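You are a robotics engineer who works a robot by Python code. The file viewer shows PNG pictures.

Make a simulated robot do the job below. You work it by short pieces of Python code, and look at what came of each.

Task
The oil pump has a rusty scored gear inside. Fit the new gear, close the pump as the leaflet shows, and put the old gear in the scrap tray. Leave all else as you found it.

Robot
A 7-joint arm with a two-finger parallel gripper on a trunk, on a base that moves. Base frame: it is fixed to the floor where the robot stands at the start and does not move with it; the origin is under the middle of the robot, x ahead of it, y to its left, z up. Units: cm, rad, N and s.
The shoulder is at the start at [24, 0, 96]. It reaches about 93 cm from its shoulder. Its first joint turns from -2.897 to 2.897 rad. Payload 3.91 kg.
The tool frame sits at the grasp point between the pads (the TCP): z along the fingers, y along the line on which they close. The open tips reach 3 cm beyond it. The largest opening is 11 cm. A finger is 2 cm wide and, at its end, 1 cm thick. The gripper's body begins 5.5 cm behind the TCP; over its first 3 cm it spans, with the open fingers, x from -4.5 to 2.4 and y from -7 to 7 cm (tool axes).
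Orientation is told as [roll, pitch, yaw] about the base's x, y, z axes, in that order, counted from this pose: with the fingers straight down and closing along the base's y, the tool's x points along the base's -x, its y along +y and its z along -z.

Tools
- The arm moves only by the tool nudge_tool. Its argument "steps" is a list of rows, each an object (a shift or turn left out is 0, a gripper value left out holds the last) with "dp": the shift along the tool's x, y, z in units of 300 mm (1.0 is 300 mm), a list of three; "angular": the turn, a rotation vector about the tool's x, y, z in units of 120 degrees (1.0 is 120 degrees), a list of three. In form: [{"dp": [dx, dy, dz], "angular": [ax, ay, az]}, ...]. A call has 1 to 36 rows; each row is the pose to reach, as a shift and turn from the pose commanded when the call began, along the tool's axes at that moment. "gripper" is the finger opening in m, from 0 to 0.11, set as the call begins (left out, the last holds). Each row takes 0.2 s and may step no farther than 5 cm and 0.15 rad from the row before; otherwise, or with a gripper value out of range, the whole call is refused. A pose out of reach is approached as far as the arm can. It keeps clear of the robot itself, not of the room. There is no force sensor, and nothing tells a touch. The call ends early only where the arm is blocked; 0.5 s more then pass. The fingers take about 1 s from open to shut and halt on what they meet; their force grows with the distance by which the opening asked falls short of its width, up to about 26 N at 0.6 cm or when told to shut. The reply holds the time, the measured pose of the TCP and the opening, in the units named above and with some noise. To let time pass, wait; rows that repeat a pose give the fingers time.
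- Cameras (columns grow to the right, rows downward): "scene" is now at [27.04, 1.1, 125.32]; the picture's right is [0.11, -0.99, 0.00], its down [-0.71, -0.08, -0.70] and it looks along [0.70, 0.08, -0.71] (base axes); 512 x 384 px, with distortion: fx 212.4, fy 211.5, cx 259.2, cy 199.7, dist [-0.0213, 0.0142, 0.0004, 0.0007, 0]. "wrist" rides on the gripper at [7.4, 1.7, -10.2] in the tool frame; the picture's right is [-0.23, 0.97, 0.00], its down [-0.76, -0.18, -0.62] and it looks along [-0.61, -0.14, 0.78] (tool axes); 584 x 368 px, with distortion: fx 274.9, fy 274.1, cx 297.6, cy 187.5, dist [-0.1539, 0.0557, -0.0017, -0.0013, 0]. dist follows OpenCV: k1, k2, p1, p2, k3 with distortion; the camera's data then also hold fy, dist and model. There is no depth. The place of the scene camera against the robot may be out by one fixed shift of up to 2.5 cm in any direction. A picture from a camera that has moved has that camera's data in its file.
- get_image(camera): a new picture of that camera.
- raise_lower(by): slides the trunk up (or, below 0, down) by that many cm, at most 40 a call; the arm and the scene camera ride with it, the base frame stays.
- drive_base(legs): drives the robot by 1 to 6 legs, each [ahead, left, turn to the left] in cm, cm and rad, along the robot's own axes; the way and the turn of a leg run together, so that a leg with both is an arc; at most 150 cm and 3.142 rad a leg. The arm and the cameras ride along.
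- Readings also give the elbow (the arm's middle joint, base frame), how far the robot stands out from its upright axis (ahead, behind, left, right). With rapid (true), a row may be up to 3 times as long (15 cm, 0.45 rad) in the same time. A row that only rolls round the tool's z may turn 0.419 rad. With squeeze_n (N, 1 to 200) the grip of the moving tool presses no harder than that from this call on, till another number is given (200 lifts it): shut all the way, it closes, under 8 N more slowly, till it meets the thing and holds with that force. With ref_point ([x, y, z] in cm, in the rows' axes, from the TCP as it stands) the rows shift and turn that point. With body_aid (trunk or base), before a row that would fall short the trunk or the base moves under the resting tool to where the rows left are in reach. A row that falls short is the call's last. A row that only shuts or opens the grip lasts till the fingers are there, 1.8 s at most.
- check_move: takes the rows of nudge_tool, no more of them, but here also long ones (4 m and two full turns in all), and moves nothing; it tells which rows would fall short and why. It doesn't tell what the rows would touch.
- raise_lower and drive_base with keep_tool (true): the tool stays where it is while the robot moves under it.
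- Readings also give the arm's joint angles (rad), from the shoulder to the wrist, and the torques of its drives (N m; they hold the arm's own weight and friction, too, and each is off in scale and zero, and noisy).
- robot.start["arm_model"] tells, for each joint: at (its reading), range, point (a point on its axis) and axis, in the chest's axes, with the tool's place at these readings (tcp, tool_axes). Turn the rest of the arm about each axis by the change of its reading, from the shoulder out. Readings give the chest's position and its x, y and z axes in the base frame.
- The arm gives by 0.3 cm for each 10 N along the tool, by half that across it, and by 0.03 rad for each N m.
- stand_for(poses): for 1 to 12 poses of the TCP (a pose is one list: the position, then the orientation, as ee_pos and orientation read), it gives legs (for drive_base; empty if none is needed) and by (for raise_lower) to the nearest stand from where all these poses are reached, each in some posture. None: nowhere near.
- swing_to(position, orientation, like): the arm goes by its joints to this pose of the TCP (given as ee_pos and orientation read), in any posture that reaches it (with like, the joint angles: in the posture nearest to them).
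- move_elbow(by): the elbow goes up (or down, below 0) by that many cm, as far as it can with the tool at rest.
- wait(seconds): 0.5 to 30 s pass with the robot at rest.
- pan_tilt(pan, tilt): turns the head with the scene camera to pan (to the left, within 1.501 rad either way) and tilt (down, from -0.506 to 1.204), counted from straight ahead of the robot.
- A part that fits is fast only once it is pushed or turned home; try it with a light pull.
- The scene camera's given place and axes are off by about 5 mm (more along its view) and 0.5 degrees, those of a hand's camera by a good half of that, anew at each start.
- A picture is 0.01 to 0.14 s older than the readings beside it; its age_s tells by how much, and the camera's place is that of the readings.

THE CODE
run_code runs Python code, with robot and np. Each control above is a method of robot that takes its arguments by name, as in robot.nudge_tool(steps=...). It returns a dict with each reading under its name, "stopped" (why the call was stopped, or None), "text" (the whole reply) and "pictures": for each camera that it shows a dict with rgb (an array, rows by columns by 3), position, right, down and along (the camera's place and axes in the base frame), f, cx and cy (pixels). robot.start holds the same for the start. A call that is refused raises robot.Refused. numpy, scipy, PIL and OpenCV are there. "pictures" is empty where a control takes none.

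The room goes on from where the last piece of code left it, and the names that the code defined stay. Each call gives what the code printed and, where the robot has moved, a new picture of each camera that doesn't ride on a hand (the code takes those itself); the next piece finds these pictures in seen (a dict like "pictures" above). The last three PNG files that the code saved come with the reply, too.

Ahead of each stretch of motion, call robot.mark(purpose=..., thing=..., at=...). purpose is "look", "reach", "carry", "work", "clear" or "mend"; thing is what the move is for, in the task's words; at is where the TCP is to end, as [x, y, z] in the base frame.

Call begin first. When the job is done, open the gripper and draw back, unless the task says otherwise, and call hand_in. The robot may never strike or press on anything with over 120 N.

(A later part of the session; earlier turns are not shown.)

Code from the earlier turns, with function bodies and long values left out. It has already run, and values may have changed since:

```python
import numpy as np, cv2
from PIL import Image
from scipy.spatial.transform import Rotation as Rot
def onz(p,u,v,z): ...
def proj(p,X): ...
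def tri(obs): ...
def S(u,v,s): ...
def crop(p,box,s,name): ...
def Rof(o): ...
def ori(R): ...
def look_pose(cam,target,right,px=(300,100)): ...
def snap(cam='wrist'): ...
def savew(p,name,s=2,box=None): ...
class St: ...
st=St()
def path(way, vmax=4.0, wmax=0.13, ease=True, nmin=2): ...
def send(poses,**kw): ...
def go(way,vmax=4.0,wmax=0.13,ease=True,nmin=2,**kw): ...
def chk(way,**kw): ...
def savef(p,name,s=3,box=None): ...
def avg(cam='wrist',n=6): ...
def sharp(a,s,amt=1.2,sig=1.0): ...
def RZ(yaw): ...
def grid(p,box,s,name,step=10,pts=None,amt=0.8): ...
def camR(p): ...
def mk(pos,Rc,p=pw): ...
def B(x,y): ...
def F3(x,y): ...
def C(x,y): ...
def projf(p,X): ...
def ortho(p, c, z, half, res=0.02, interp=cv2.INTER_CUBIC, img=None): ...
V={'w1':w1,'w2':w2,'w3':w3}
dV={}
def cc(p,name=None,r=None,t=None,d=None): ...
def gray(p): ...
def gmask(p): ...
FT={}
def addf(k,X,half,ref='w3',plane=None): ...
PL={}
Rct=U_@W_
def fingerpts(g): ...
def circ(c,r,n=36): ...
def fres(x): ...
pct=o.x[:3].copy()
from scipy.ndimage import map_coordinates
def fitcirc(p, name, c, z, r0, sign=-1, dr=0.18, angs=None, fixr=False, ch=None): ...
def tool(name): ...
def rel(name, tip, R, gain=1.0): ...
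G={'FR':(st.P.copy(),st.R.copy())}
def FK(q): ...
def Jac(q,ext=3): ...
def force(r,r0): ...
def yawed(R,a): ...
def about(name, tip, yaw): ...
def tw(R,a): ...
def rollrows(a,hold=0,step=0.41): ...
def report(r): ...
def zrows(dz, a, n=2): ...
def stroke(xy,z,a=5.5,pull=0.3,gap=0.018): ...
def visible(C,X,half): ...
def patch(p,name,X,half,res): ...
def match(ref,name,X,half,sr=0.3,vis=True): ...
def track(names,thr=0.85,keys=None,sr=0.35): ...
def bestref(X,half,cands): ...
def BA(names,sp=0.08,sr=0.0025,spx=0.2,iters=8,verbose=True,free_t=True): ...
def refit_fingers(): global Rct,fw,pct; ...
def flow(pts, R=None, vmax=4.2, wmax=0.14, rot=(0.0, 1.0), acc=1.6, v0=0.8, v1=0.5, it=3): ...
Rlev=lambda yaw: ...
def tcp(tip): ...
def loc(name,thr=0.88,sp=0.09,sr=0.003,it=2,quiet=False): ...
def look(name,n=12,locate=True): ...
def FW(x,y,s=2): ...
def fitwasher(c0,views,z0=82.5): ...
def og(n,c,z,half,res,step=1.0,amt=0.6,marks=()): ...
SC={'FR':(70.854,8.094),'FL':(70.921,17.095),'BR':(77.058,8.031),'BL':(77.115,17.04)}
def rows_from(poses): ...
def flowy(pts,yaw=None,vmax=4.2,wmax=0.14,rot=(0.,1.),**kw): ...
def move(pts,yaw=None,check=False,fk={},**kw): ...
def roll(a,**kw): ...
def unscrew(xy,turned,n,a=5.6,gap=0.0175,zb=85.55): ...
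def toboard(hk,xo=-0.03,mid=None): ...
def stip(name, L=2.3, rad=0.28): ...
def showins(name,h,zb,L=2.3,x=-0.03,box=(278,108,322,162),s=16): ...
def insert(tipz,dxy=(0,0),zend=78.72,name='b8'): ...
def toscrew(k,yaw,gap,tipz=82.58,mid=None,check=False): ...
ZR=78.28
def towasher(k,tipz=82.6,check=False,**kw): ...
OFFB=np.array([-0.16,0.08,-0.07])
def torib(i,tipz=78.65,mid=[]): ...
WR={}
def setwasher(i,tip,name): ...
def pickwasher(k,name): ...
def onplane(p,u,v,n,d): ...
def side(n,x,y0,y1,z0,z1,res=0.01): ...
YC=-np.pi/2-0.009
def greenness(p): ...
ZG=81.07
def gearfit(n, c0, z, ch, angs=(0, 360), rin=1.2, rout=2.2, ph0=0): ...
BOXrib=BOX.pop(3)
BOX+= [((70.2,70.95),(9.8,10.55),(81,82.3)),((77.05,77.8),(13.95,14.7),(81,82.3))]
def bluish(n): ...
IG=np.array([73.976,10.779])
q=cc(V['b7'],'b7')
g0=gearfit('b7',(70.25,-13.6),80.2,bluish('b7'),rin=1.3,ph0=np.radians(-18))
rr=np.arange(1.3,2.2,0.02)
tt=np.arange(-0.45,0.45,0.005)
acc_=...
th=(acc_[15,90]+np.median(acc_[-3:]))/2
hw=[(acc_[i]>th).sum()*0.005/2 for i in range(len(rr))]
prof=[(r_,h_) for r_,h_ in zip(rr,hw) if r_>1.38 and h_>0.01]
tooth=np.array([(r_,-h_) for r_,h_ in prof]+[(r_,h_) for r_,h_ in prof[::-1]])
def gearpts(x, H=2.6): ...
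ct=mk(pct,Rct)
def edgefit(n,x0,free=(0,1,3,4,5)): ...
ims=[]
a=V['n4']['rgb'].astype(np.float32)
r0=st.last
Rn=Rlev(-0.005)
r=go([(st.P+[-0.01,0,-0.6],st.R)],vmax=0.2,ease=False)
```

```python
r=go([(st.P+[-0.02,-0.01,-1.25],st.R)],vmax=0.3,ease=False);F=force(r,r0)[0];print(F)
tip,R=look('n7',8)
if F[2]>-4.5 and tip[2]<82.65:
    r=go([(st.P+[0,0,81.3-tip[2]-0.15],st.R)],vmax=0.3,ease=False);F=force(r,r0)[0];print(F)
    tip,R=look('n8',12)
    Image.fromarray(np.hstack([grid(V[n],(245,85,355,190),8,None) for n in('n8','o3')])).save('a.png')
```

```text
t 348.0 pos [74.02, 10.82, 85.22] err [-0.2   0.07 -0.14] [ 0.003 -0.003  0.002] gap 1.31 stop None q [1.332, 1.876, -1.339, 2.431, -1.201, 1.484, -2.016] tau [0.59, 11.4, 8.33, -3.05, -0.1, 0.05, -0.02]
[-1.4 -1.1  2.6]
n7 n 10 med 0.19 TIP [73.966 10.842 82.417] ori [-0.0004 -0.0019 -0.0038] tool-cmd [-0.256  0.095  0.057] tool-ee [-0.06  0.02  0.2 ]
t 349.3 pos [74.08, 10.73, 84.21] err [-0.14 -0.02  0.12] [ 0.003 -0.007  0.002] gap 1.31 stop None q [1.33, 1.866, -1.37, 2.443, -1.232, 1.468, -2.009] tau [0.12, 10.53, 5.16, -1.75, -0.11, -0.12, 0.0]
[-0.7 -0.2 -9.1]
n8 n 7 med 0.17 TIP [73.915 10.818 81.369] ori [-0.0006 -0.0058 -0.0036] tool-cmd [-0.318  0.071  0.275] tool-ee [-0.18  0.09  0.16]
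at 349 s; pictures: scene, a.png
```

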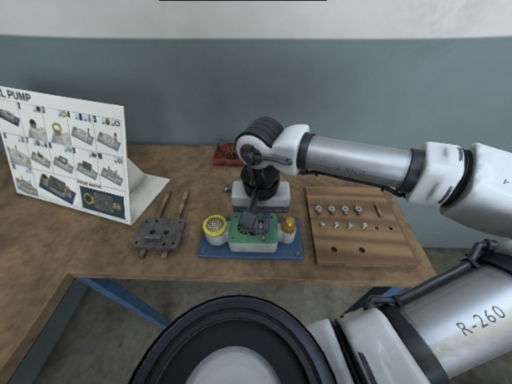

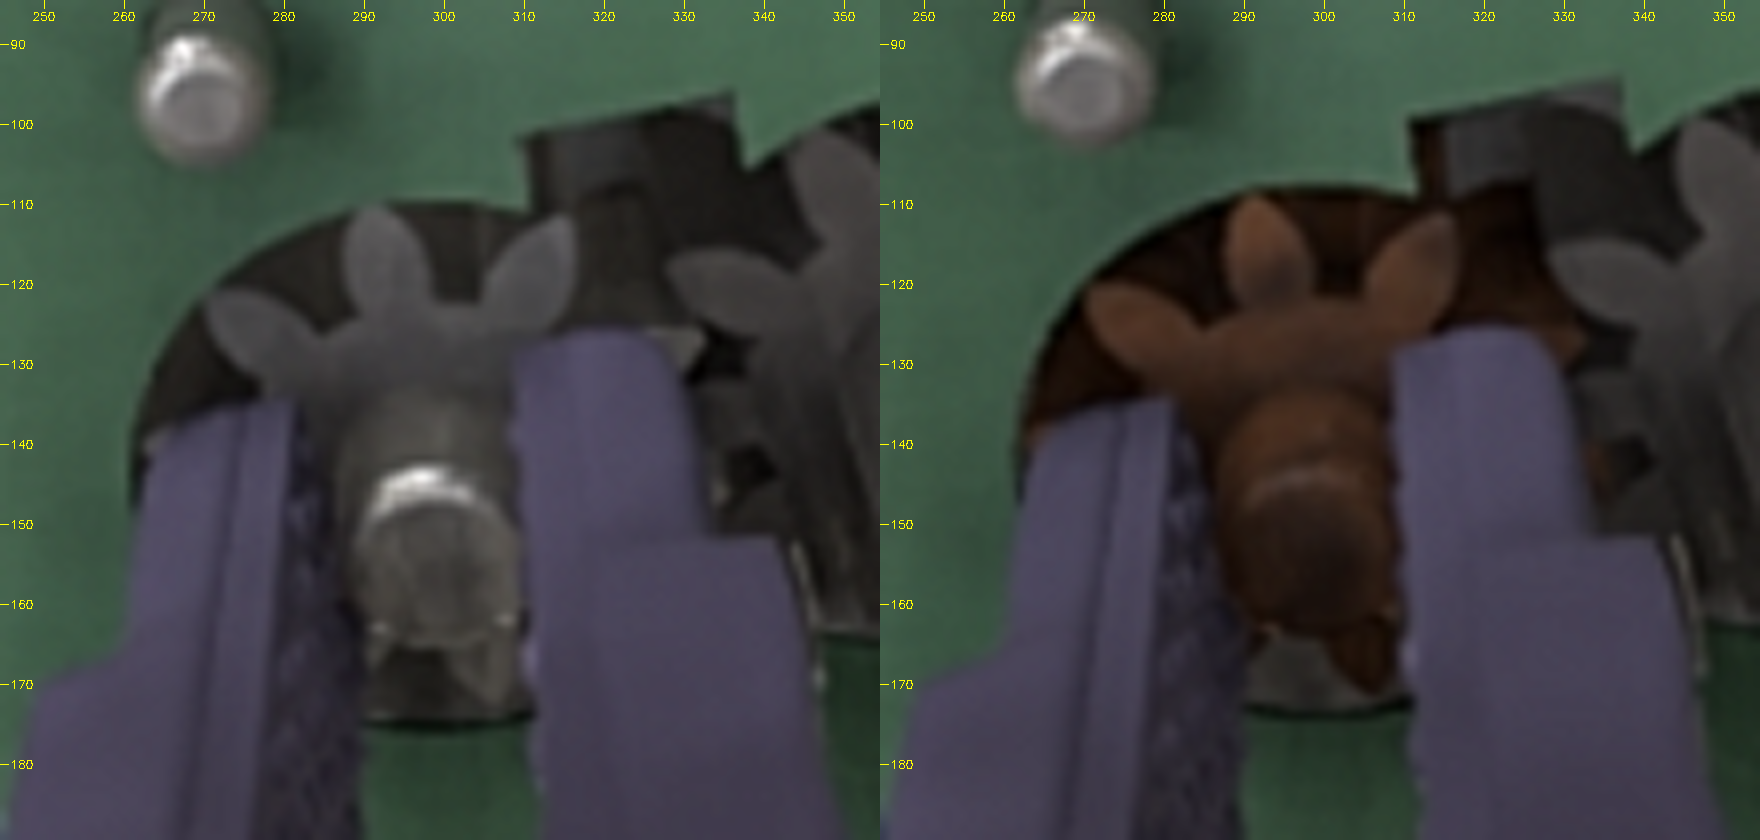

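```python
robot.mark(purpose='clear',thing='new gear',at=[float(x) for x in st.P+[0,0,6]])
r=send([(st.P+[0,0,0.2],st.R)]*3,gripper=0.021)
r=move([st.P+[0,0,5.6]],fk=dict(v0=0.8,v1=1.8))
tip,R=look('n9',16)
a=V['n9']['rgb'].astype(np.float32)
Image.fromarray(np.hstack([og(n,(74,12.5),80.9,(3,4.6),0.01) for n in('n9','o1')])).save('a.png')
for k in SC:
    if k in('FR','FL'):
        c,r_,e=fitcirc(V['n9'],'n9',SC[k],ZG,0.33,sign=1,dr=0.14,ch=greenness(V['n9']));print('gasket hole',k,(c-SC[k]).round(3),round(r_,3))
```

```text
t 350.2 pos [73.89, 10.72, 84.27] err [-0.33 -0.03 -0.02] [0.    0.004 0.002] gap 2.12 stop None q [1.328, 1.866, -1.374, 2.442, -1.227, 1.471, -2.009] tau [-0.1, 11.67, 7.55, -2.73, 0.1, 0.02, -0.05]
t 351.5 pos [74.16, 10.76, 89.85] err [-0.06  0.01 -0.04] [0.002 0.004 0.002] gap 2.12 stop None q [1.337, 1.895, -1.208, 2.375, -1.086, 1.574, -2.035] tau [0.12, 10.72, 6.93, -3.18, -0.01, -0.14, 0.01]
n9 n 16 med 0.29 TIP [73.912 10.834 86.945] ori [ 0.0017  0.004  -0.0037] tool-cmd [-0.292  0.08   0.052] tool-ee [-0.24  0.07  0.1 ]
gasket hole FR [ 0.044 -0.023] 0.327
gasket hole FL [ 0.03  -0.018] 0.334
at 351 s; pictures: scene, a.png
```

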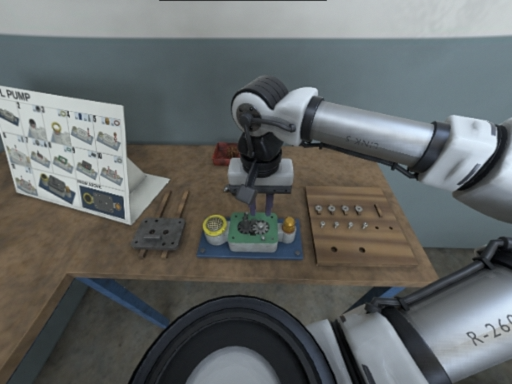

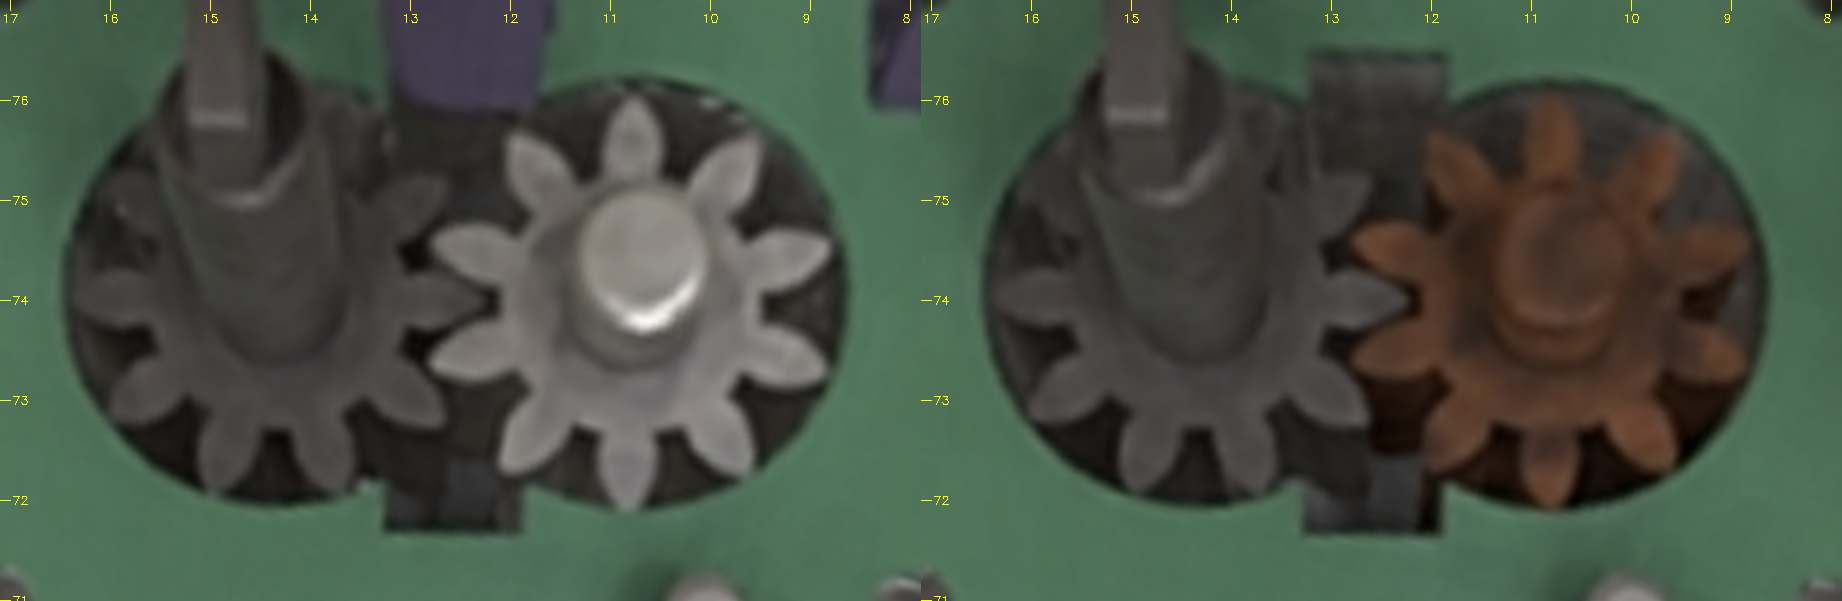

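```python
T=G['rails'][0]+[0,0,0.2]
robot.mark(purpose='reach',thing='pump cover',at=[float(x) for x in T])
pts=[st.P+[0,2.5,2.3],[74.2,24,92],[74.2,35.8,90],T+[0,0,5],T]
fk=dict(rot=(0.0,0.75),v0=1.0,v1=0.35,acc=1.2)
move(pts,YC,check=True,fk=fk)
r=move(pts,YC,fk=fk,gripper=0.102)
look('d1',12,locate=False)
# the cover's holes, as seated
def hf(n,c,r0,z=None,q=None): return fitcirc(V[n],n,c,PL['c'] if z is None else z,r0,sign=1,dr=0.15,ch=np.exp(gray(V[n])/120).astype(np.float32)*40)
def coverview(n,ref='c5'):
    # treat view n as if taken from the seated pose c3: the holes then show the cover's shift in the hand
    p=dict(V['c3']);p['rgb']=V[n]['rgb'];[p.pop(k,None) for k in('g','m','lg','mv')];V['_t']=p;dV['_t']=dV['c3'];return '_t'
CHO={'FR':(SC['FR'],.34),'FL':(SC['FL'],.35),'BR':(SC['BR'],.34),'BL':(SC['BL'],.36),'dB':((77.42,14.3),.4),'id':((73.98,10.78),.7),'dr':((74.02,14.33),.7)}
def holes(n):
    t=coverview(n);return np.array([hf(t,c,r0)[0] for c,r0 in CHO.values()])
H0=holes('c6');print(H0.round(3));print((holes('c7')-H0).round(3).tolist());print((holes('c8')-H0).round(3).tolist());print((holes('d1')-H0).round(3).tolist())
savef(sharp(V['d1']['rgb'],1,.6),'w.png',2)
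```

```text
17 every row is in reach
[[74.2, 11.5, 90.5], [74.2, 13.2, 91.6], [74.2, 15.5, 92.0], [74.2, 17.7, 92.1], [74.2, 20.0, 92.1], [74.2, 22.3, 91.9], [74.2, 24.6, 91.7], [74.2, 26.8, 91.5], [74.2, 29.1, 91.1], [74.2, 31.3, 90.7], [74.2, 33.5, 90.1], [74.2, 35.5, 89.0], [74.2, 36.2, 86.9], [74.2, 36.4, 84.6], [74.2, 36.4, 82.4], [74.2, 36.4, 80.9], [74.2, 36.4, 80.6]]
t 355.2 pos [74.05, 36.51, 80.56] err [-0.15  0.06  0.01] [ 0.     0.001 -0.   ] gap 10.2 stop None q [0.431, 1.791, -1.532, 2.194, -1.368, 1.477, 0.197] tau [-0.19, 13.79, 8.78, -1.38, -0.02, -0.05, 0.07]
[[70.845  8.108]
 [70.949 17.086]
 [77.036  8.037]
 [77.148 17.014]
 [77.415 14.317]
 [73.976 10.815]
 [74.016 14.299]]
[[0.002, 0.0], [-0.001, -0.001], [0.0, -0.002], [-0.0, -0.0], [-0.001, -0.005], [0.001, 0.0], [0.002, -0.0]]
[[-0.062, -0.14], [-0.05, -0.042], [0.004, -0.121], [0.006, -0.046], [0.013, -0.068], [-0.019, -0.094], [-0.02, -0.066]]
[[0.118, -0.0], [0.088, -0.05], [0.088, 0.026], [0.045, -0.029], [0.057, -0.018], [0.093, -0.001], [0.073, -0.024]]
at 355 s; pictures: scene, w.png
```

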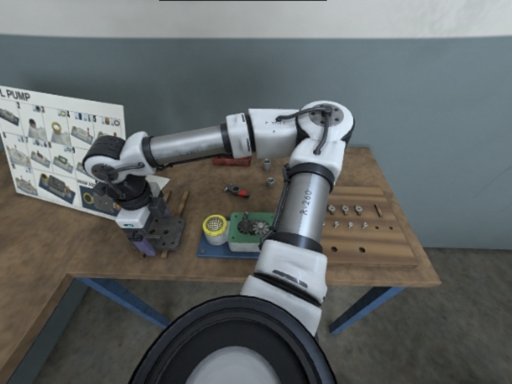

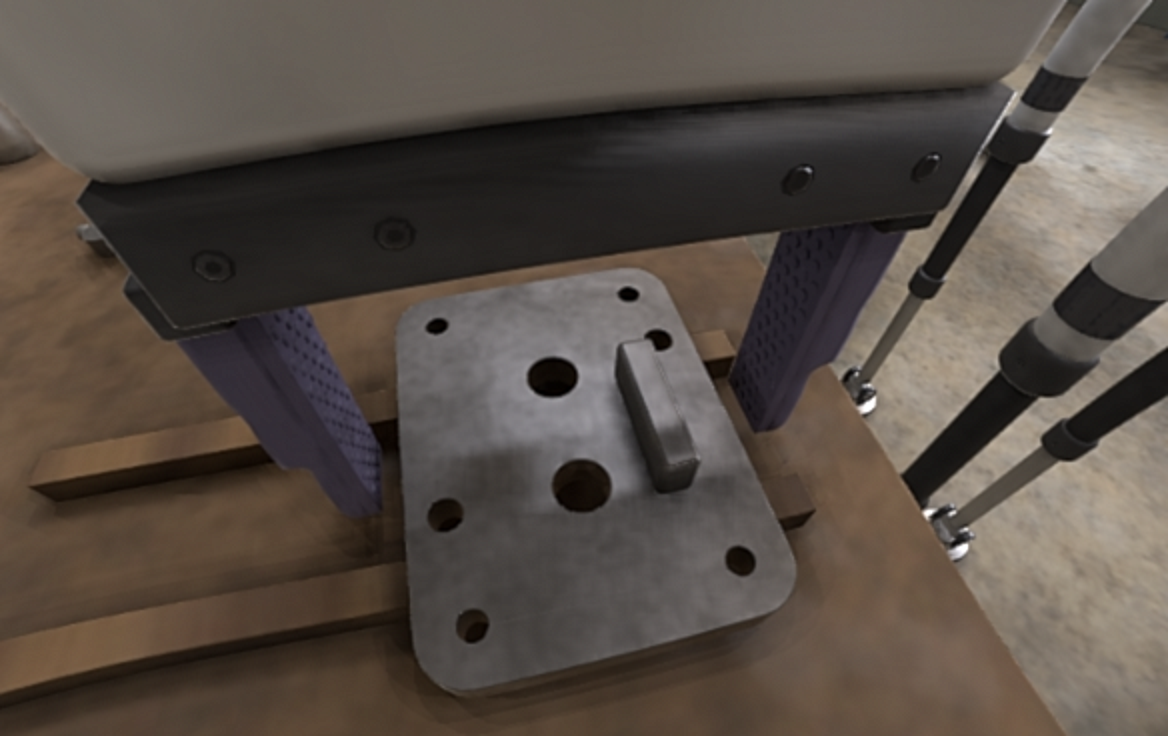

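```python
r=send([(st.P+[0.05,0,0],st.R)]*3,gripper=0.0,squeeze_n=200)
look('d2',8,locate=False);print((holes('d2')-H0).round(3).tolist())
if 8.6<r['finger_gap']<9:
    T=np.array([74.21,12.5,89.45])
    robot.mark(purpose='carry',thing='pump cover',at=[74.2,12.5,84.5])
    pts=[st.P+[0,0,7.5],[74.2,32,91.3],[74.2,15,91.8],T+[0,0,1.6],T]
    fk=dict(v0=0.5,v1=0.25,acc=0.8,vmax=3.6)
    move(pts,check=True,fk=fk)
    r=move(pts,fk=fk)
    tip,R=look('d3',16);print((holes('d3')-H0).round(3).tolist())
    savef(sharp(V['d3']['rgb'],1,.6),'w.png',2)
```

```text
t 356.4 pos [74.05, 36.49, 80.58] err [-0.2   0.04  0.03] [ 0.001 -0.001 -0.   ] gap 8.75 stop None q [0.433, 1.789, -1.534, 2.196, -1.37, 1.475, 0.195] tau [0.16, 13.77, 9.15, -1.11, 0.06, -0.08, 0.01]
[[0.032, 0.006], [-0.007, 0.004], [0.02, 0.032], [-0.012, 0.023], [-0.006, 0.022], [0.009, 0.018], [-0.002, 0.015]]
14 every row is in reach
[[74.2, 36.4, 81.0], [74.2, 36.4, 82.3], [74.2, 36.4, 84.4], [74.2, 36.0, 87.1], [74.2, 33.9, 89.9], [74.2, 30.6, 90.9], [74.2, 27.1, 91.4], [74.2, 23.6, 91.5], [74.2, 20.1, 91.6], [74.2, 16.8, 91.6], [74.2, 14.2, 91.5], [74.2, 12.6, 90.7], [74.2, 12.5, 89.7], [74.2, 12.5, 89.4]]
t 359.6 pos [74.12, 12.45, 89.42] err [-0.09 -0.05 -0.03] [ 0.001  0.001 -0.   ] gap 8.75 stop None q [1.234, 1.777, -1.182, 2.384, -1.145, 1.681, -0.347] tau [0.02, 12.28, 9.96, -4.1, -0.02, -0.1, 0.01]
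d3 n 41 med 0.16 TIP [73.991 12.494 86.558] ori [-0.0037 -0.0038 -1.5791] tool-cmd [-0.208  0.005  0.108] tool-ee [-0.12  0.05  0.14]
[[0.029, 0.003], [-0.026, -0.007], [0.021, 0.029], [-0.016, 0.029], [-0.01, 0.031], [0.018, 0.039], [-0.006, 0.017]]
at 360 s; pictures: scene, w.png
```

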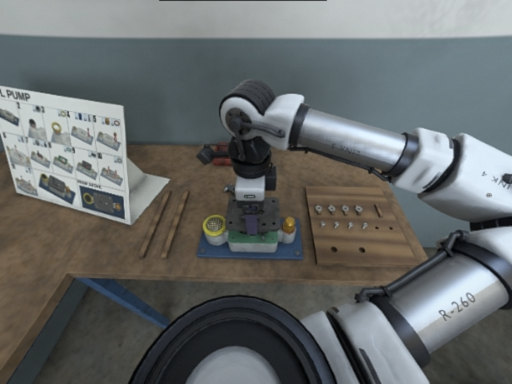

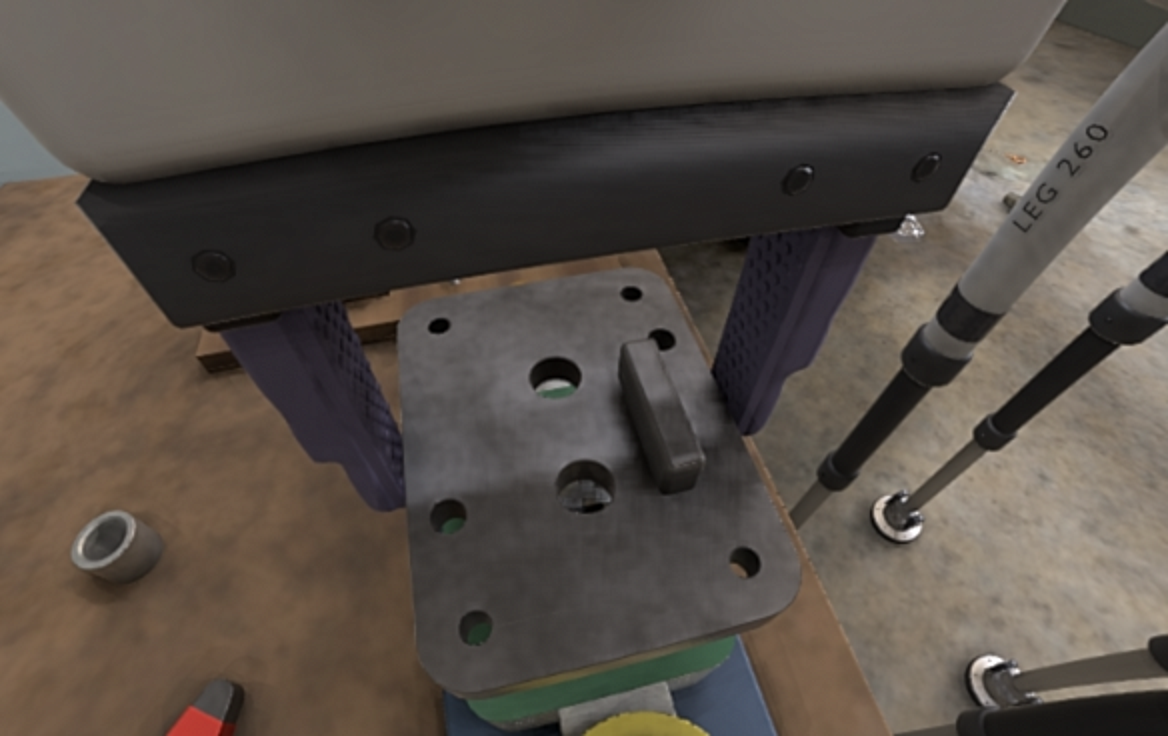

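```python
r0=st.last
Rn=Rot.from_rotvec([0.002,0,-0.002]).as_matrix()@st.R
r=send([(st.P+[0.02,0.045,-0.2],Rn),(st.P+[0.02,0.045,-0.5],Rn)])
tip,R=look('d4',10)
```

```text
t 360.5 pos [74.2, 12.59, 88.87] err [-0.03  0.04 -0.08] [-0.001 -0.001  0.002] gap 8.75 stop None q [1.23, 1.773, -1.194, 2.388, -1.157, 1.674, -0.342] tau [0.04, 12.55, 9.87, -3.99, -0.09, -0.14, -0.04]
d4 n 41 med 0.16 TIP [74.06  12.612 86.073] ori [-0.0022 -0.0035 -1.5787] tool-cmd [-0.163  0.078  0.123] tool-ee [-0.13  0.03  0.2 ]
at 360 s; pictures: scene
```

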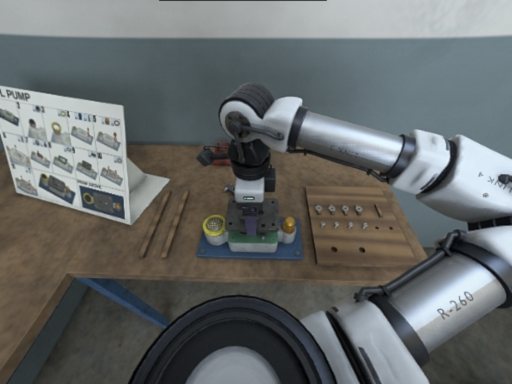

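```python
r=send([(st.P+[-0.045,-0.07,-0.05],st.R),(st.P+[-0.045,-0.07,-0.3],st.R),(st.P+[-0.045,-0.07,-0.6],st.R),(st.P+[-0.045,-0.07,-0.95],st.R)]);print(force(r,r0))
tip,R=look('d5',10);print((holes('d5')-H0).round(3).tolist())
grid(V['d5'],(255,90,335,200),8,'a.png')
```

```text
t 361.8 pos [74.06, 12.46, 87.89] err [-0.12 -0.01 -0.11] [-0.001 -0.001  0.002] gap 8.75 stop None q [1.234, 1.761, -1.22, 2.403, -1.183, 1.66, -0.34] tau [-0.03, 12.65, 9.98, -3.94, -0.06, 0.0, -0.06]
(array([-0.5, -0.3,  0.5]), array([-0.2 ,  0.19,  0.31, -0.26, -0.06,  0.03]))
d5 n 43 med 0.17 TIP [74.006 12.517 84.943] ori [-4.0000e-04 -4.1000e-03 -1.5794e+00] tool-cmd [-0.178  0.054 -0.057] tool-ee [-0.05  0.07  0.05]
[[0.02, 0.006], [-0.016, -0.002], [0.021, 0.032], [-0.014, 0.023], [-0.008, 0.028], [0.015, 0.031], [-0.001, 0.022]]
at 362 s; pictures: scene, a.png
```

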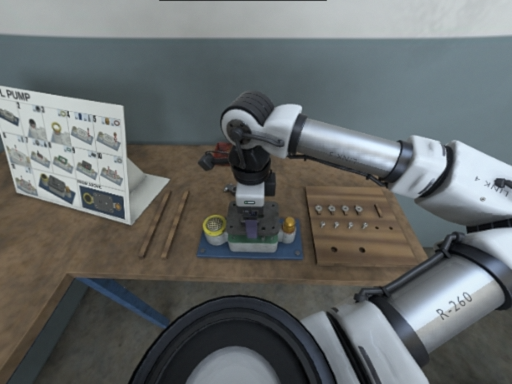

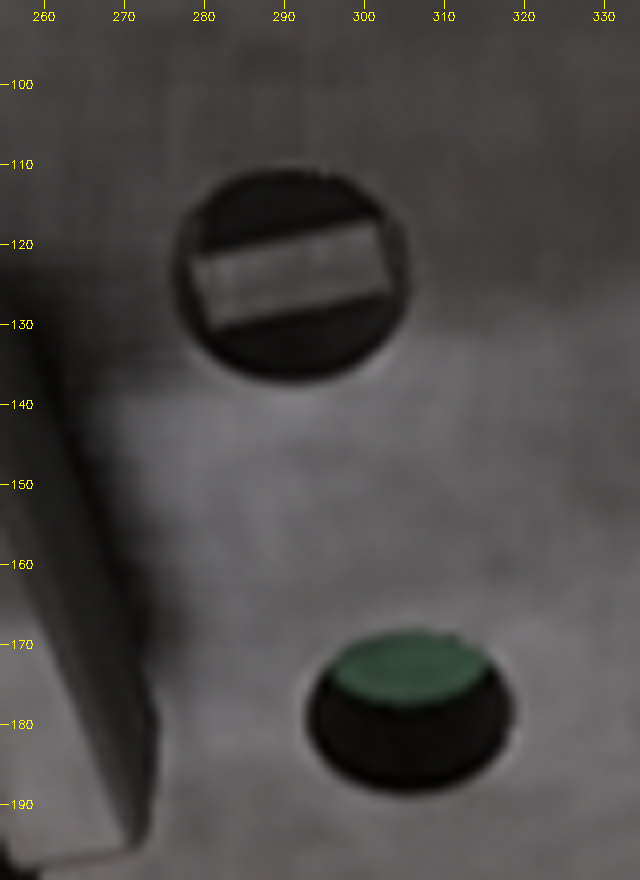

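```python
r=go([(st.P+[0.005,0.015,-1.95],st.R)],vmax=0.35,ease=False);print(force(r,r0))
tip,R=look('d6',10);print((holes('d6')-H0).round(3).tolist())
savef(sharp(V['d6']['rgb'],1,.6),'w.png',2)
```

```text
t 363.4 pos [74.02, 12.51, 85.96] err [-0.17  0.02 -0.09] [-0.001 -0.001  0.002] gap 8.75 stop None q [1.236, 1.74, -1.272, 2.426, -1.236, 1.635, -0.333] tau [-0.11, 13.42, 9.96, -3.85, 0.11, 0.09, 0.01]
(array([-1.3, -0.8,  1.8]), array([-0.55,  1.29,  1.54, -0.85,  0.06, -0.14]))
d6 n 41 med 0.18 TIP [73.977 12.544 83.014] ori [-1.500e-03 -4.000e-03 -1.579e+00] tool-cmd [-0.209  0.066 -0.036] tool-ee [-0.04  0.05  0.05]
[[0.018, 0.01], [-0.013, 0.009], [0.016, 0.029], [-0.009, 0.015], [-0.009, 0.021], [0.008, 0.02], [-0.005, -0.032]]
at 363 s; pictures: scene, w.png
```

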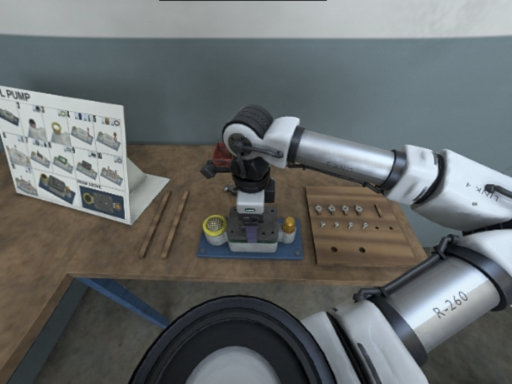

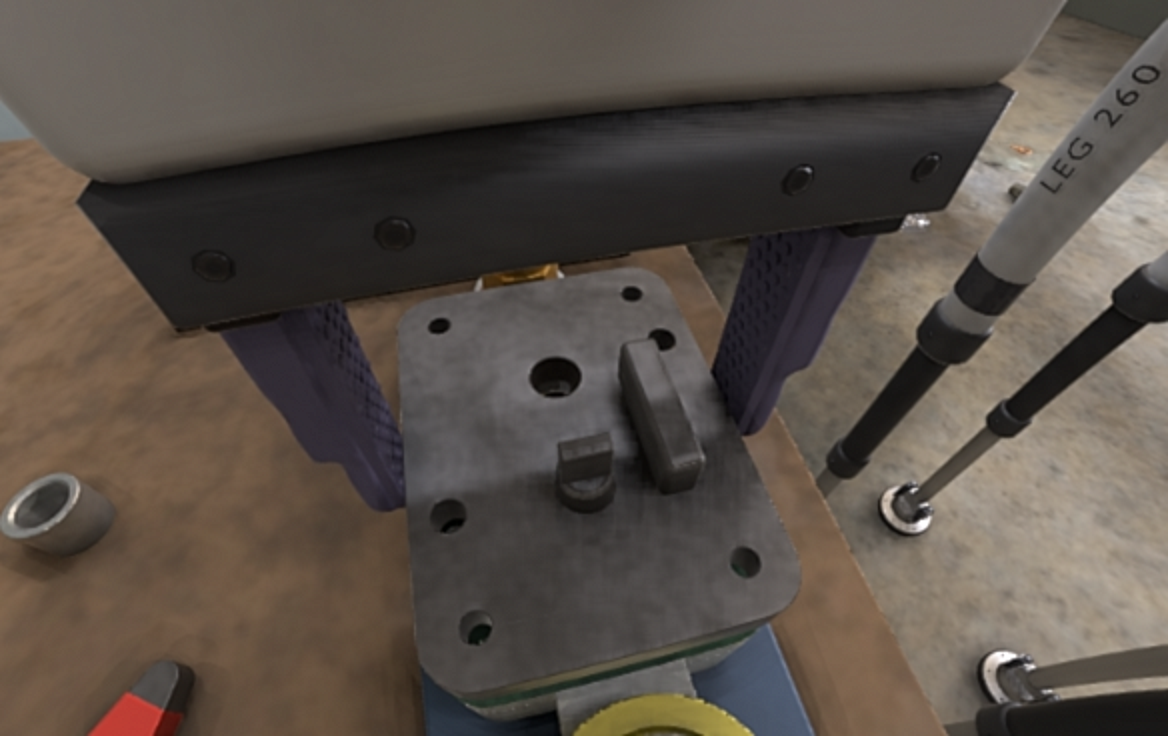

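```python
r=go([(st.P+[0.02,0,-0.75],st.R)],vmax=0.25,ease=False);F=force(r,r0)[0];print(F)
tip,R=look('d7',8)
if F[2]>-4 and tip[2]<82.4:
    r=go([(st.P+[0,0,81.54-tip[2]-0.45],st.R)],vmax=0.25,ease=False);F=force(r,r0)[0];print(F)
    tip,R=look('d8',12)
    Image.fromarray(np.hstack([grid(V[n],(175,5,395,245),4,None,step=20) for n in('d8','c3')])).save('a.png')
```

```text
t 364.7 pos [74.11, 12.38, 85.26] err [-0.1  -0.11 -0.04] [-0.001  0.001  0.002] gap 8.75 stop None q [1.234, 1.733, -1.293, 2.429, -1.255, 1.627, -0.333] tau [-0.09, 12.56, 10.41, -3.31, -0.19, -0.17, 0.06]
[-1.5  0.4  1.8]
d7 n 38 med 0.17 TIP [74.055 12.542 82.326] ori [-0.0027 -0.0045 -1.5782] tool-cmd [-0.147  0.065  0.026] tool-ee [-0.05  0.18  0.07]
t 365.9 pos [74.1, 12.56, 84.45] err [-0.11  0.07  0.39] [-0.001 -0.001  0.002] gap 8.75 stop None q [1.232, 1.724, -1.318, 2.436, -1.279, 1.616, -0.332] tau [-0.14, 11.1, 6.06, -2.02, -0.28, -0.21, 0.03]
[ -0.8   0.4 -13.8]
d8 n 39 med 0.19 TIP [74.044 12.53  81.512] ori [ 1.0000e-03 -2.8000e-03 -1.5786e+00] tool-cmd [-0.169  0.048  0.448] tool-ee [-0.06 -0.02  0.06]
at 366 s; pictures: scene, a.png
```

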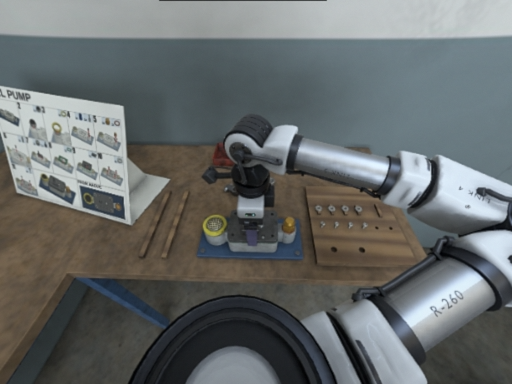

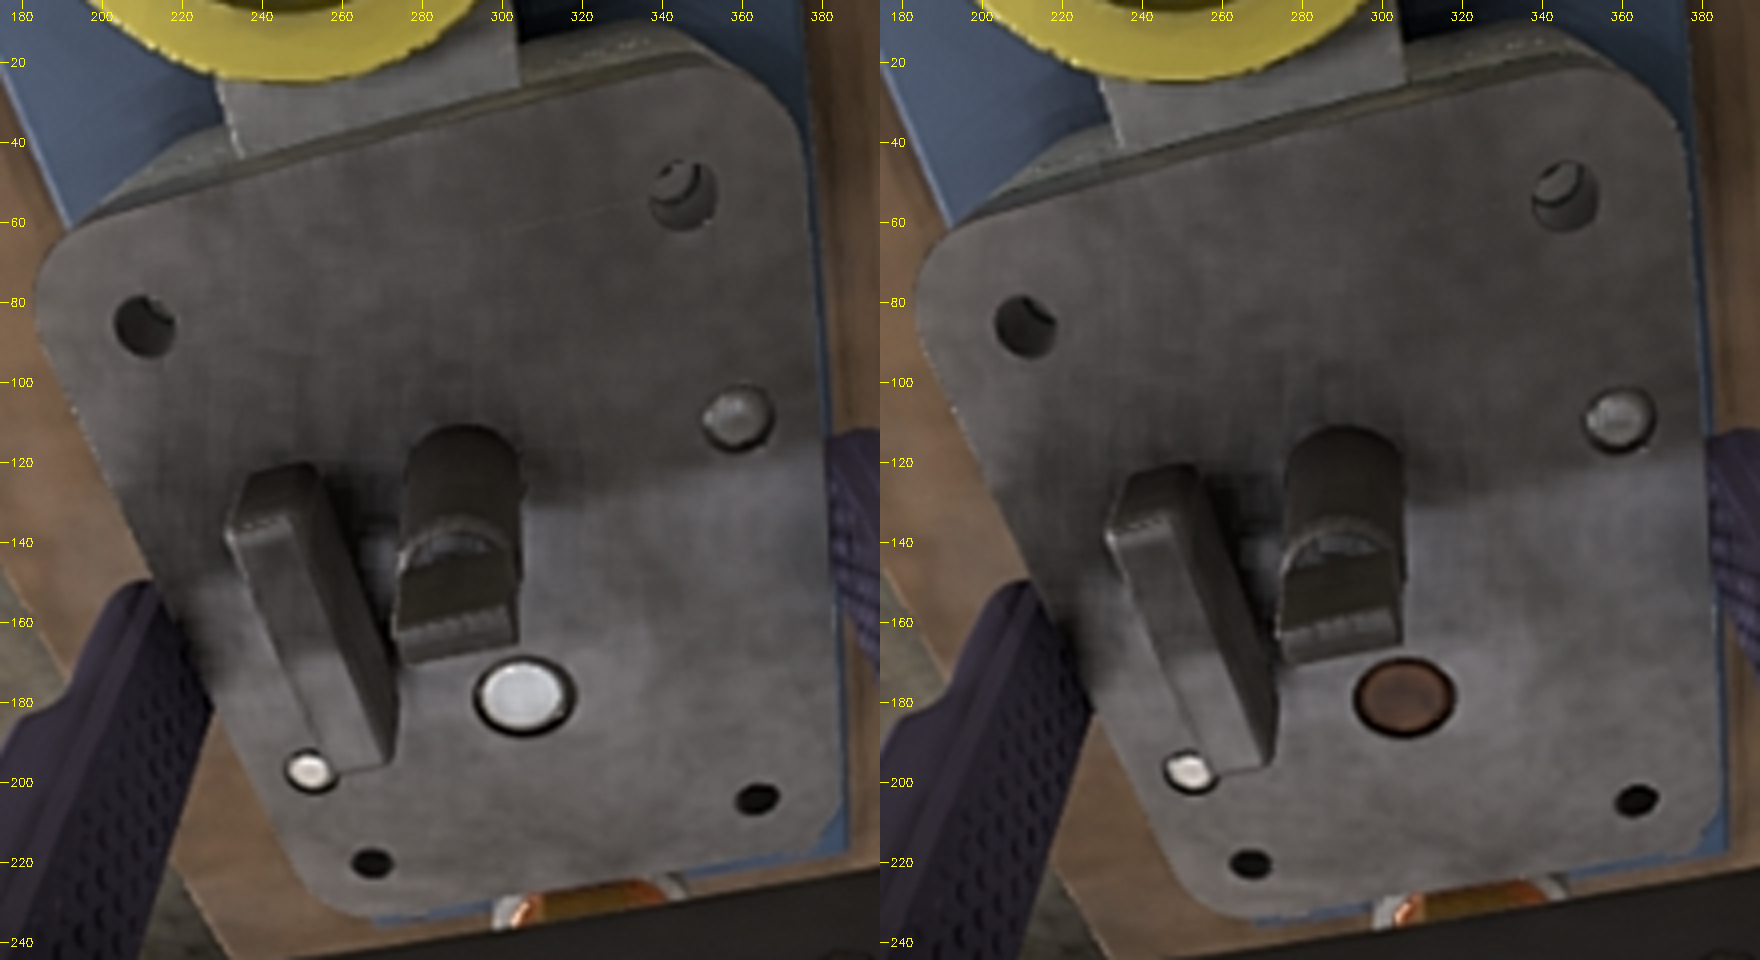

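```python
r=send([(st.P+[-0.03,0,0.2],st.R),(st.P+[-0.05,0.0,0.33],st.R)]);print(force(r,r0))
tip,R=look('d9',16)
for n in('c1','c3','d8','d9'):
    print(n,[(hf(n,SC[k],0.35)[0]-SC[k]).round(3).tolist() for k in SC])
```

```text
t 366.5 pos [74.1, 12.56, 84.45] err [-0.06  0.07  0.06] [-0.001 -0.001  0.002] gap 8.75 stop None q [1.234, 1.726, -1.316, 2.436, -1.276, 1.616, -0.332] tau [1.67, 13.05, 8.73, -1.33, 0.39, 0.8, -0.03]
(array([-7.1, -4.5,  0. ]), array([-9.5 , -5.03, -2.87,  0.08, -1.55, -0.07]))
d9 n 39 med 0.17 TIP [74.045 12.529 81.511] ori [ 9.0000e-04 -2.8000e-03 -1.5789e+00] tool-cmd [-0.117  0.047  0.117] tool-ee [-0.06 -0.02  0.06]
c1 [[0.023, 0.024], [0.029, -0.009], [-0.012, 0.019], [0.013, -0.016]]
c3 [[-0.008, 0.027], [0.021, -0.0], [-0.016, 0.022], [0.023, 0.001]]
d8 [[0.059, 0.04], [0.07, -0.013], [0.02, 0.041], [0.043, -0.013]]
d9 [[0.059, 0.042], [0.072, -0.014], [0.017, 0.043], [0.044, -0.015]]
at 367 s; pictures: scene
```

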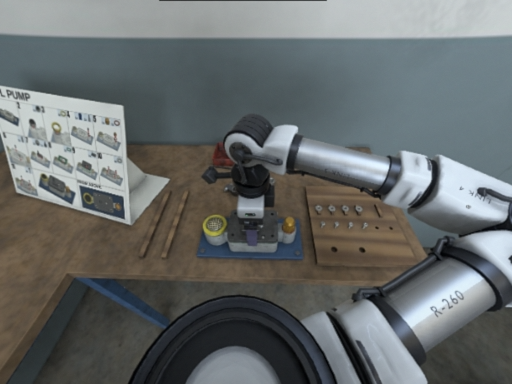

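```python
r=send([(st.P+[0.0,-0.01,0.25],st.R)]*2);print(force(r,r0))
tip,R=look('d10',16)
n='d10';print(n,[(fitcirc(V[n],n,SC[k],PL['c']+tip[2]-81.512,0.35,sign=1,dr=0.15,ch=np.exp(gray(V[n])/120).astype(np.float32)*40)[0]-SC[k]).round(3).tolist() for k in SC])
```

```text
t 367.0 pos [74.08, 12.54, 84.45] err [-0.08  0.06 -0.19] [-0.001 -0.001  0.004] gap 8.75 stop None q [1.236, 1.726, -1.314, 2.438, -1.276, 1.616, -0.333] tau [0.97, 13.07, 9.71, -3.5, -0.04, 0.73, -0.08]
(array([-2.4, -3.4,  1.4]), array([-2.64, -3.23,  0.57, -0.17, -0.37,  0.05]))
d10 n 39 med 0.17 TIP [74.034 12.512 81.511] ori [ 7.0000e-04 -2.7000e-03 -1.5786e+00] tool-cmd [-0.128  0.04  -0.133] tool-ee [-0.05 -0.02  0.06]
d10 [[0.05, 0.023], [0.056, -0.033], [0.006, 0.025], [0.036, -0.028]]
at 367 s; pictures: scene
```

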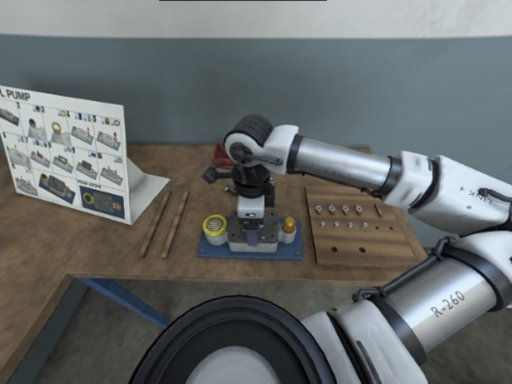

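```python
robot.mark(purpose='clear',thing='pump cover',at=[float(x) for x in st.P+[0,0,6]])
r=send([(st.P+[0.03,0,-0.15],st.R)]*3,gripper=0.098)
tip,R=look('d11',16)
CV={k:hf('d11',SC[k],0.35)[0] for k in SC};print({k:(CV[k]-SC[k]).round(3).tolist() for k in SC})
# put the cover's patches back into the map, from this and the next views
for k in list(FT):
    if k.startswith('gk'): FT[k]['dead']=True
BOX[0]=((69.6,78.6),(6.6,18.6),(76,82.15));BOX.append(BOXrib);BOX=[b for b in BOX if b[1]!=(30.6,42.3) and b[2]!=(81,82.3) and b[1]!=(-15.8,-11)]
r=move([st.P+[0,0,5.6]],fk=dict(v0=0.8,v1=1.8))
def towr(i,tipz=78.08,start=None):
    T=np.array([*WR[i],tipz+3])-OFFB
    robot.mark(purpose='reach',thing='washer',at=[float(x) for x in T])
    up=st.P+[0,0,0];up[2]=90.8
    pts=(start or [up])+[[T[0]-0.8,T[1]+2.5,89.8],T+[0,0,5],T]
    return pts
pts=towr(0,start=[st.P+[1,-2,1.5]])
r=move(pts,0,fk=dict(rot=(0.0,0.8),v0=1.0,v1=0.3,acc=1.2),gripper=0.025)
tip,R=look('e1')
print(fitcirc(V['e1'],'e1',WR[0],ZR+0.23,0.91,dr=0.2))
grid(V['e1'],(245,95,350,185),8,'a.png')
```

```text
t 367.7 pos [74.13, 12.34, 84.43] err [-0.06 -0.14 -0.06] [-0.001 -0.001  0.002] gap 9.77 stop None q [1.239, 1.724, -1.316, 2.44, -1.278, 1.618, -0.333] tau [0.44, 11.53, 8.22, -1.68, -0.01, -0.12, -0.03]
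d11 n 36 med 0.15 TIP [73.917 12.385 81.538] ori [-1.0000e-04 -3.4000e-03 -1.5791e+00] tool-cmd [-0.273 -0.085  0.043] tool-ee [-0.21  0.06  0.11]
{'FR': [0.033, 0.005], 'FL': [0.039, -0.024], 'BR': [0.006, 0.002], 'BL': [0.038, -0.024]}
t 368.9 pos [74.11, 12.37, 90.07] err [-0.08 -0.11 -0.02] [ 0.001 -0.001  0.002] gap 9.77 stop None q [1.236, 1.784, -1.166, 2.375, -1.131, 1.686, -0.353] tau [0.04, 12.71, 7.69, -3.32, 0.13, 0.05, 0.05]
t 372.5 pos [82.32, -5.03, 80.95] err [-0.2   0.07 -0.2 ] [ 0.005  0.004 -0.003] gap 2.56 stop None q [1.466, 1.637, -1.463, 2.08, -1.456, 1.635, -2.515] tau [0.49, 14.57, 9.83, -0.35, -0.04, -0.07, 0.03]
e1 n 24 med 0.31 TIP [82.257 -5.083 78.027] ori [ 0.0008  0.0047 -0.0032] tool-cmd [-0.249  0.014 -0.123] tool-ee [-0.05 -0.06  0.08]
(array([82.32343042, -4.98919039]), np.float64(0.939136492937787), np.float64(0.011658131409414796))
at 373 s; pictures: scene, a.png
```

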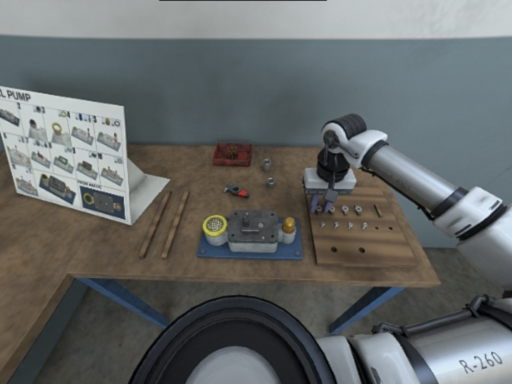

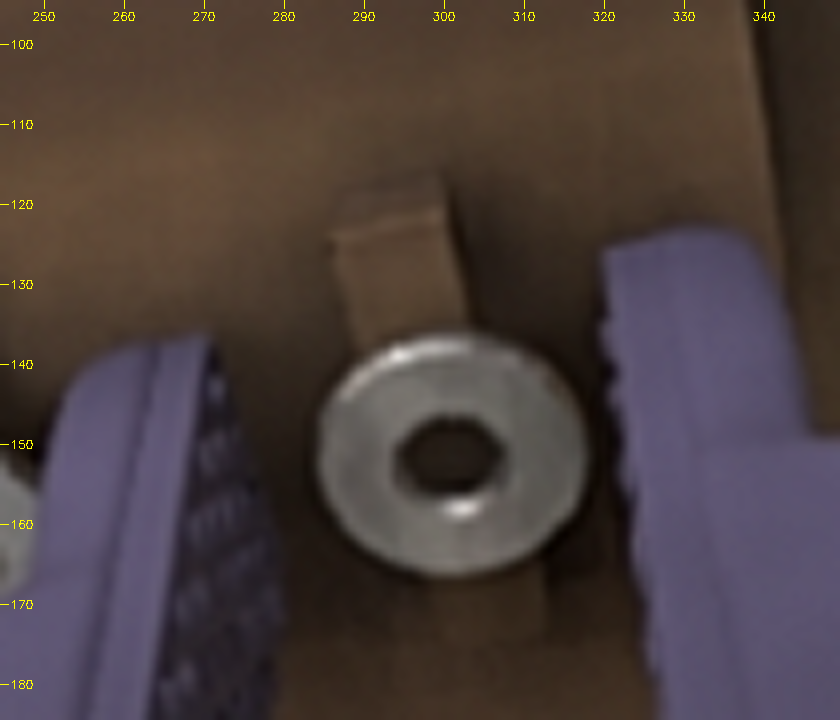

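```python
r=send([(st.P+[0.05,0.08,0.28],st.R)]*2)
tip,R=look('e2',8)
c,rr,e=fitcirc(V['e2'],'e2',WR[0],ZR+0.23,0.91,dr=0.2);print(c,rr,c-tip[:2])
if 78.22<tip[2]<78.45:
    r=send([(st.P,st.R)]*3,gripper=0.0,squeeze_n=14)
    look('e3',8,locate=False)
    Image.fromarray(np.hstack([grid(V[n],(265,105,335,175),10,None) for n in('e3','a5')])).save('a.png')
```

```text
t 373.0 pos [82.34, -4.95, 81.32] err [-0.23  0.07 -0.11] [ 0.005  0.002 -0.003] gap 2.56 stop None q [1.464, 1.641, -1.456, 2.082, -1.45, 1.639, -2.512] tau [-0.18, 15.23, 9.46, -0.31, 0.11, 0.04, 0.06]
e2 n 25 med 0.22 TIP [82.256 -4.991 78.355] ori [ 0.0008  0.003  -0.0031] tool-cmd [-0.306  0.026 -0.075] tool-ee [-0.08 -0.04  0.03]
[82.33318698 -4.99501203] 0.9314315899803092 [ 0.07745608 -0.00357907]
t 374.4 pos [82.34, -4.95, 81.31] err [-0.23  0.07 -0.12] [ 0.005  0.002 -0.003] gap 1.69 stop None q [1.464, 1.641, -1.456, 2.082, -1.45, 1.639, -2.512] tau [0.39, 14.84, 9.21, -0.52, 0.01, -0.04, -0.01]
at 374 s; pictures: scene, a.png
```

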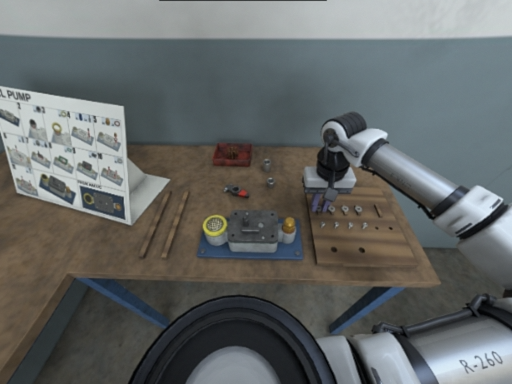

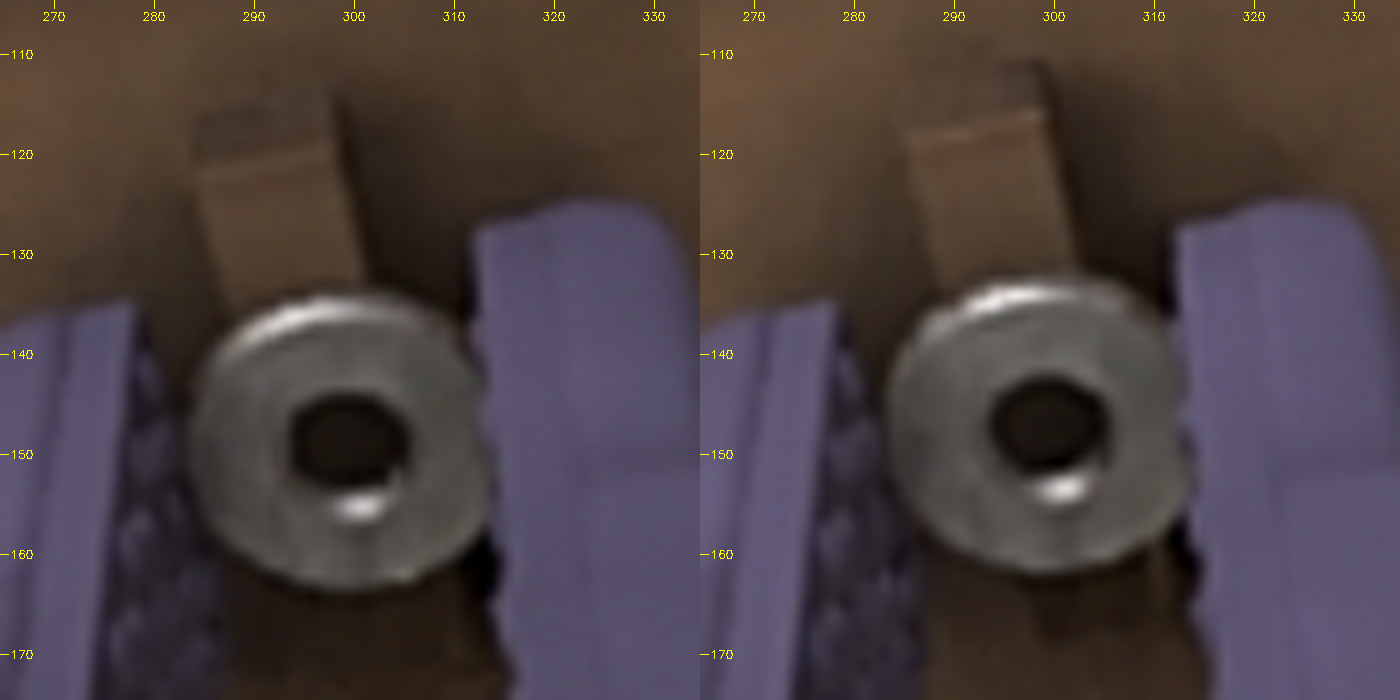

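```python
for k in FT:
    if k[0]=='c' and FT[k].get('dead') and FT[k].get('ok'): FT[k].pop('dead');FT[k]['X']=FT[k]['X']+[0.016,-0.015,0]
P,R=tool('e2');wt=R.T@(np.r_[c,ZR+0.23]-(P+3*R[:,2]));wt[1]=0;print('washer top in tool',wt)
WYP={'FR':0.,'BL':0.,'FL':-0.78,'BR':0.}
TG={k:(np.array(SC[k])*0.6+CV[k]*0.4) for k in SC}
def washpos(name,wt):
    P,R=tool(name);return P+3*R[:,2]+R@wt
def tocover(k,wt,hover=0.45):
    R=RZ(WYP[k]);tipT=np.r_[TG[k],82.5+hover]-R@wt
    T=tipT+[0,0,3]-np.array([-0.23,0.07,0.0])
    robot.mark(purpose='carry',thing='washer',at=[float(x) for x in T])
    up=st.P+[0,0,7.0]
    pts=[up,[st.P[0]*.8+T[0]*.2,min(st.P[1]+4.5,-1),91.0]]+([[T[0],10,91.3]] if k[1]=='L' else [])+[T+[0,0,5.0],T]
    return move(pts,WYP[k],fk=dict(rot=(0.15,0.8),v0=0.6,v1=0.3,acc=1.0))
r=tocover('BL',wt)
tip,R=look('e4');print('target-washer',(np.r_[TG['BL'],82.5]-washpos('e4',wt)).round(3))
grid(V['e4'],(245,95,350,185),8,'a.png')
```

```text
washer top in tool [-0.07699696  0.         -0.15544839]
t 377.4 pos [77.15, 16.98, 85.74] err [-0.13  0.03 -0.05] [ 0.003  0.002 -0.003] gap 1.69 stop None q [1.075, 1.855, -1.365, 2.323, -1.222, 1.524, -1.868] tau [-0.18, 11.61, 8.09, -2.7, -0.01, -0.12, -0.01]
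e4 n 14 med 0.14 TIP [77.034 16.995 82.789] ori [-0.0008  0.0019 -0.0021] tool-cmd [-0.239  0.05  -0.006] tool-ee [-0.11  0.02  0.05]
target-washer [ 0.014  0.023 -0.444]
at 377 s; pictures: scene, a.png
```

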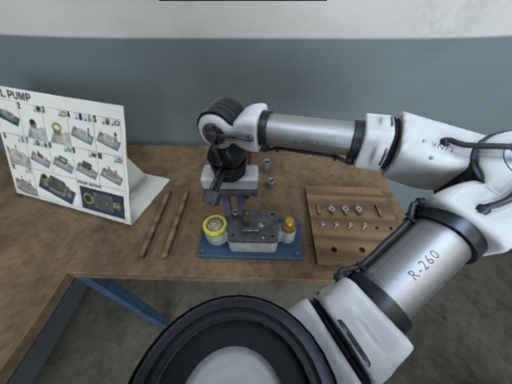

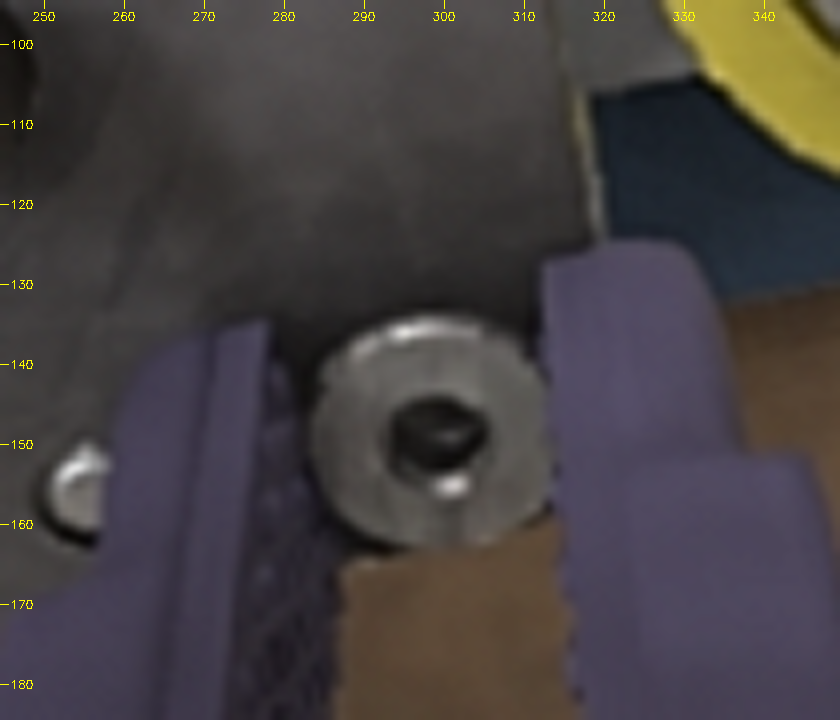

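```python
grid(V['e4'],(230,70,370,200),7,'a.png')
Image.fromarray(V['e4']['rgb']).save('b.png')
print(washpos('e4',wt), TG['BL'])
```

```text
[77.11103646 16.99513134 82.94419596] [77.12498196 17.01777285]
at 377 s; pictures: a.png, b.png
```

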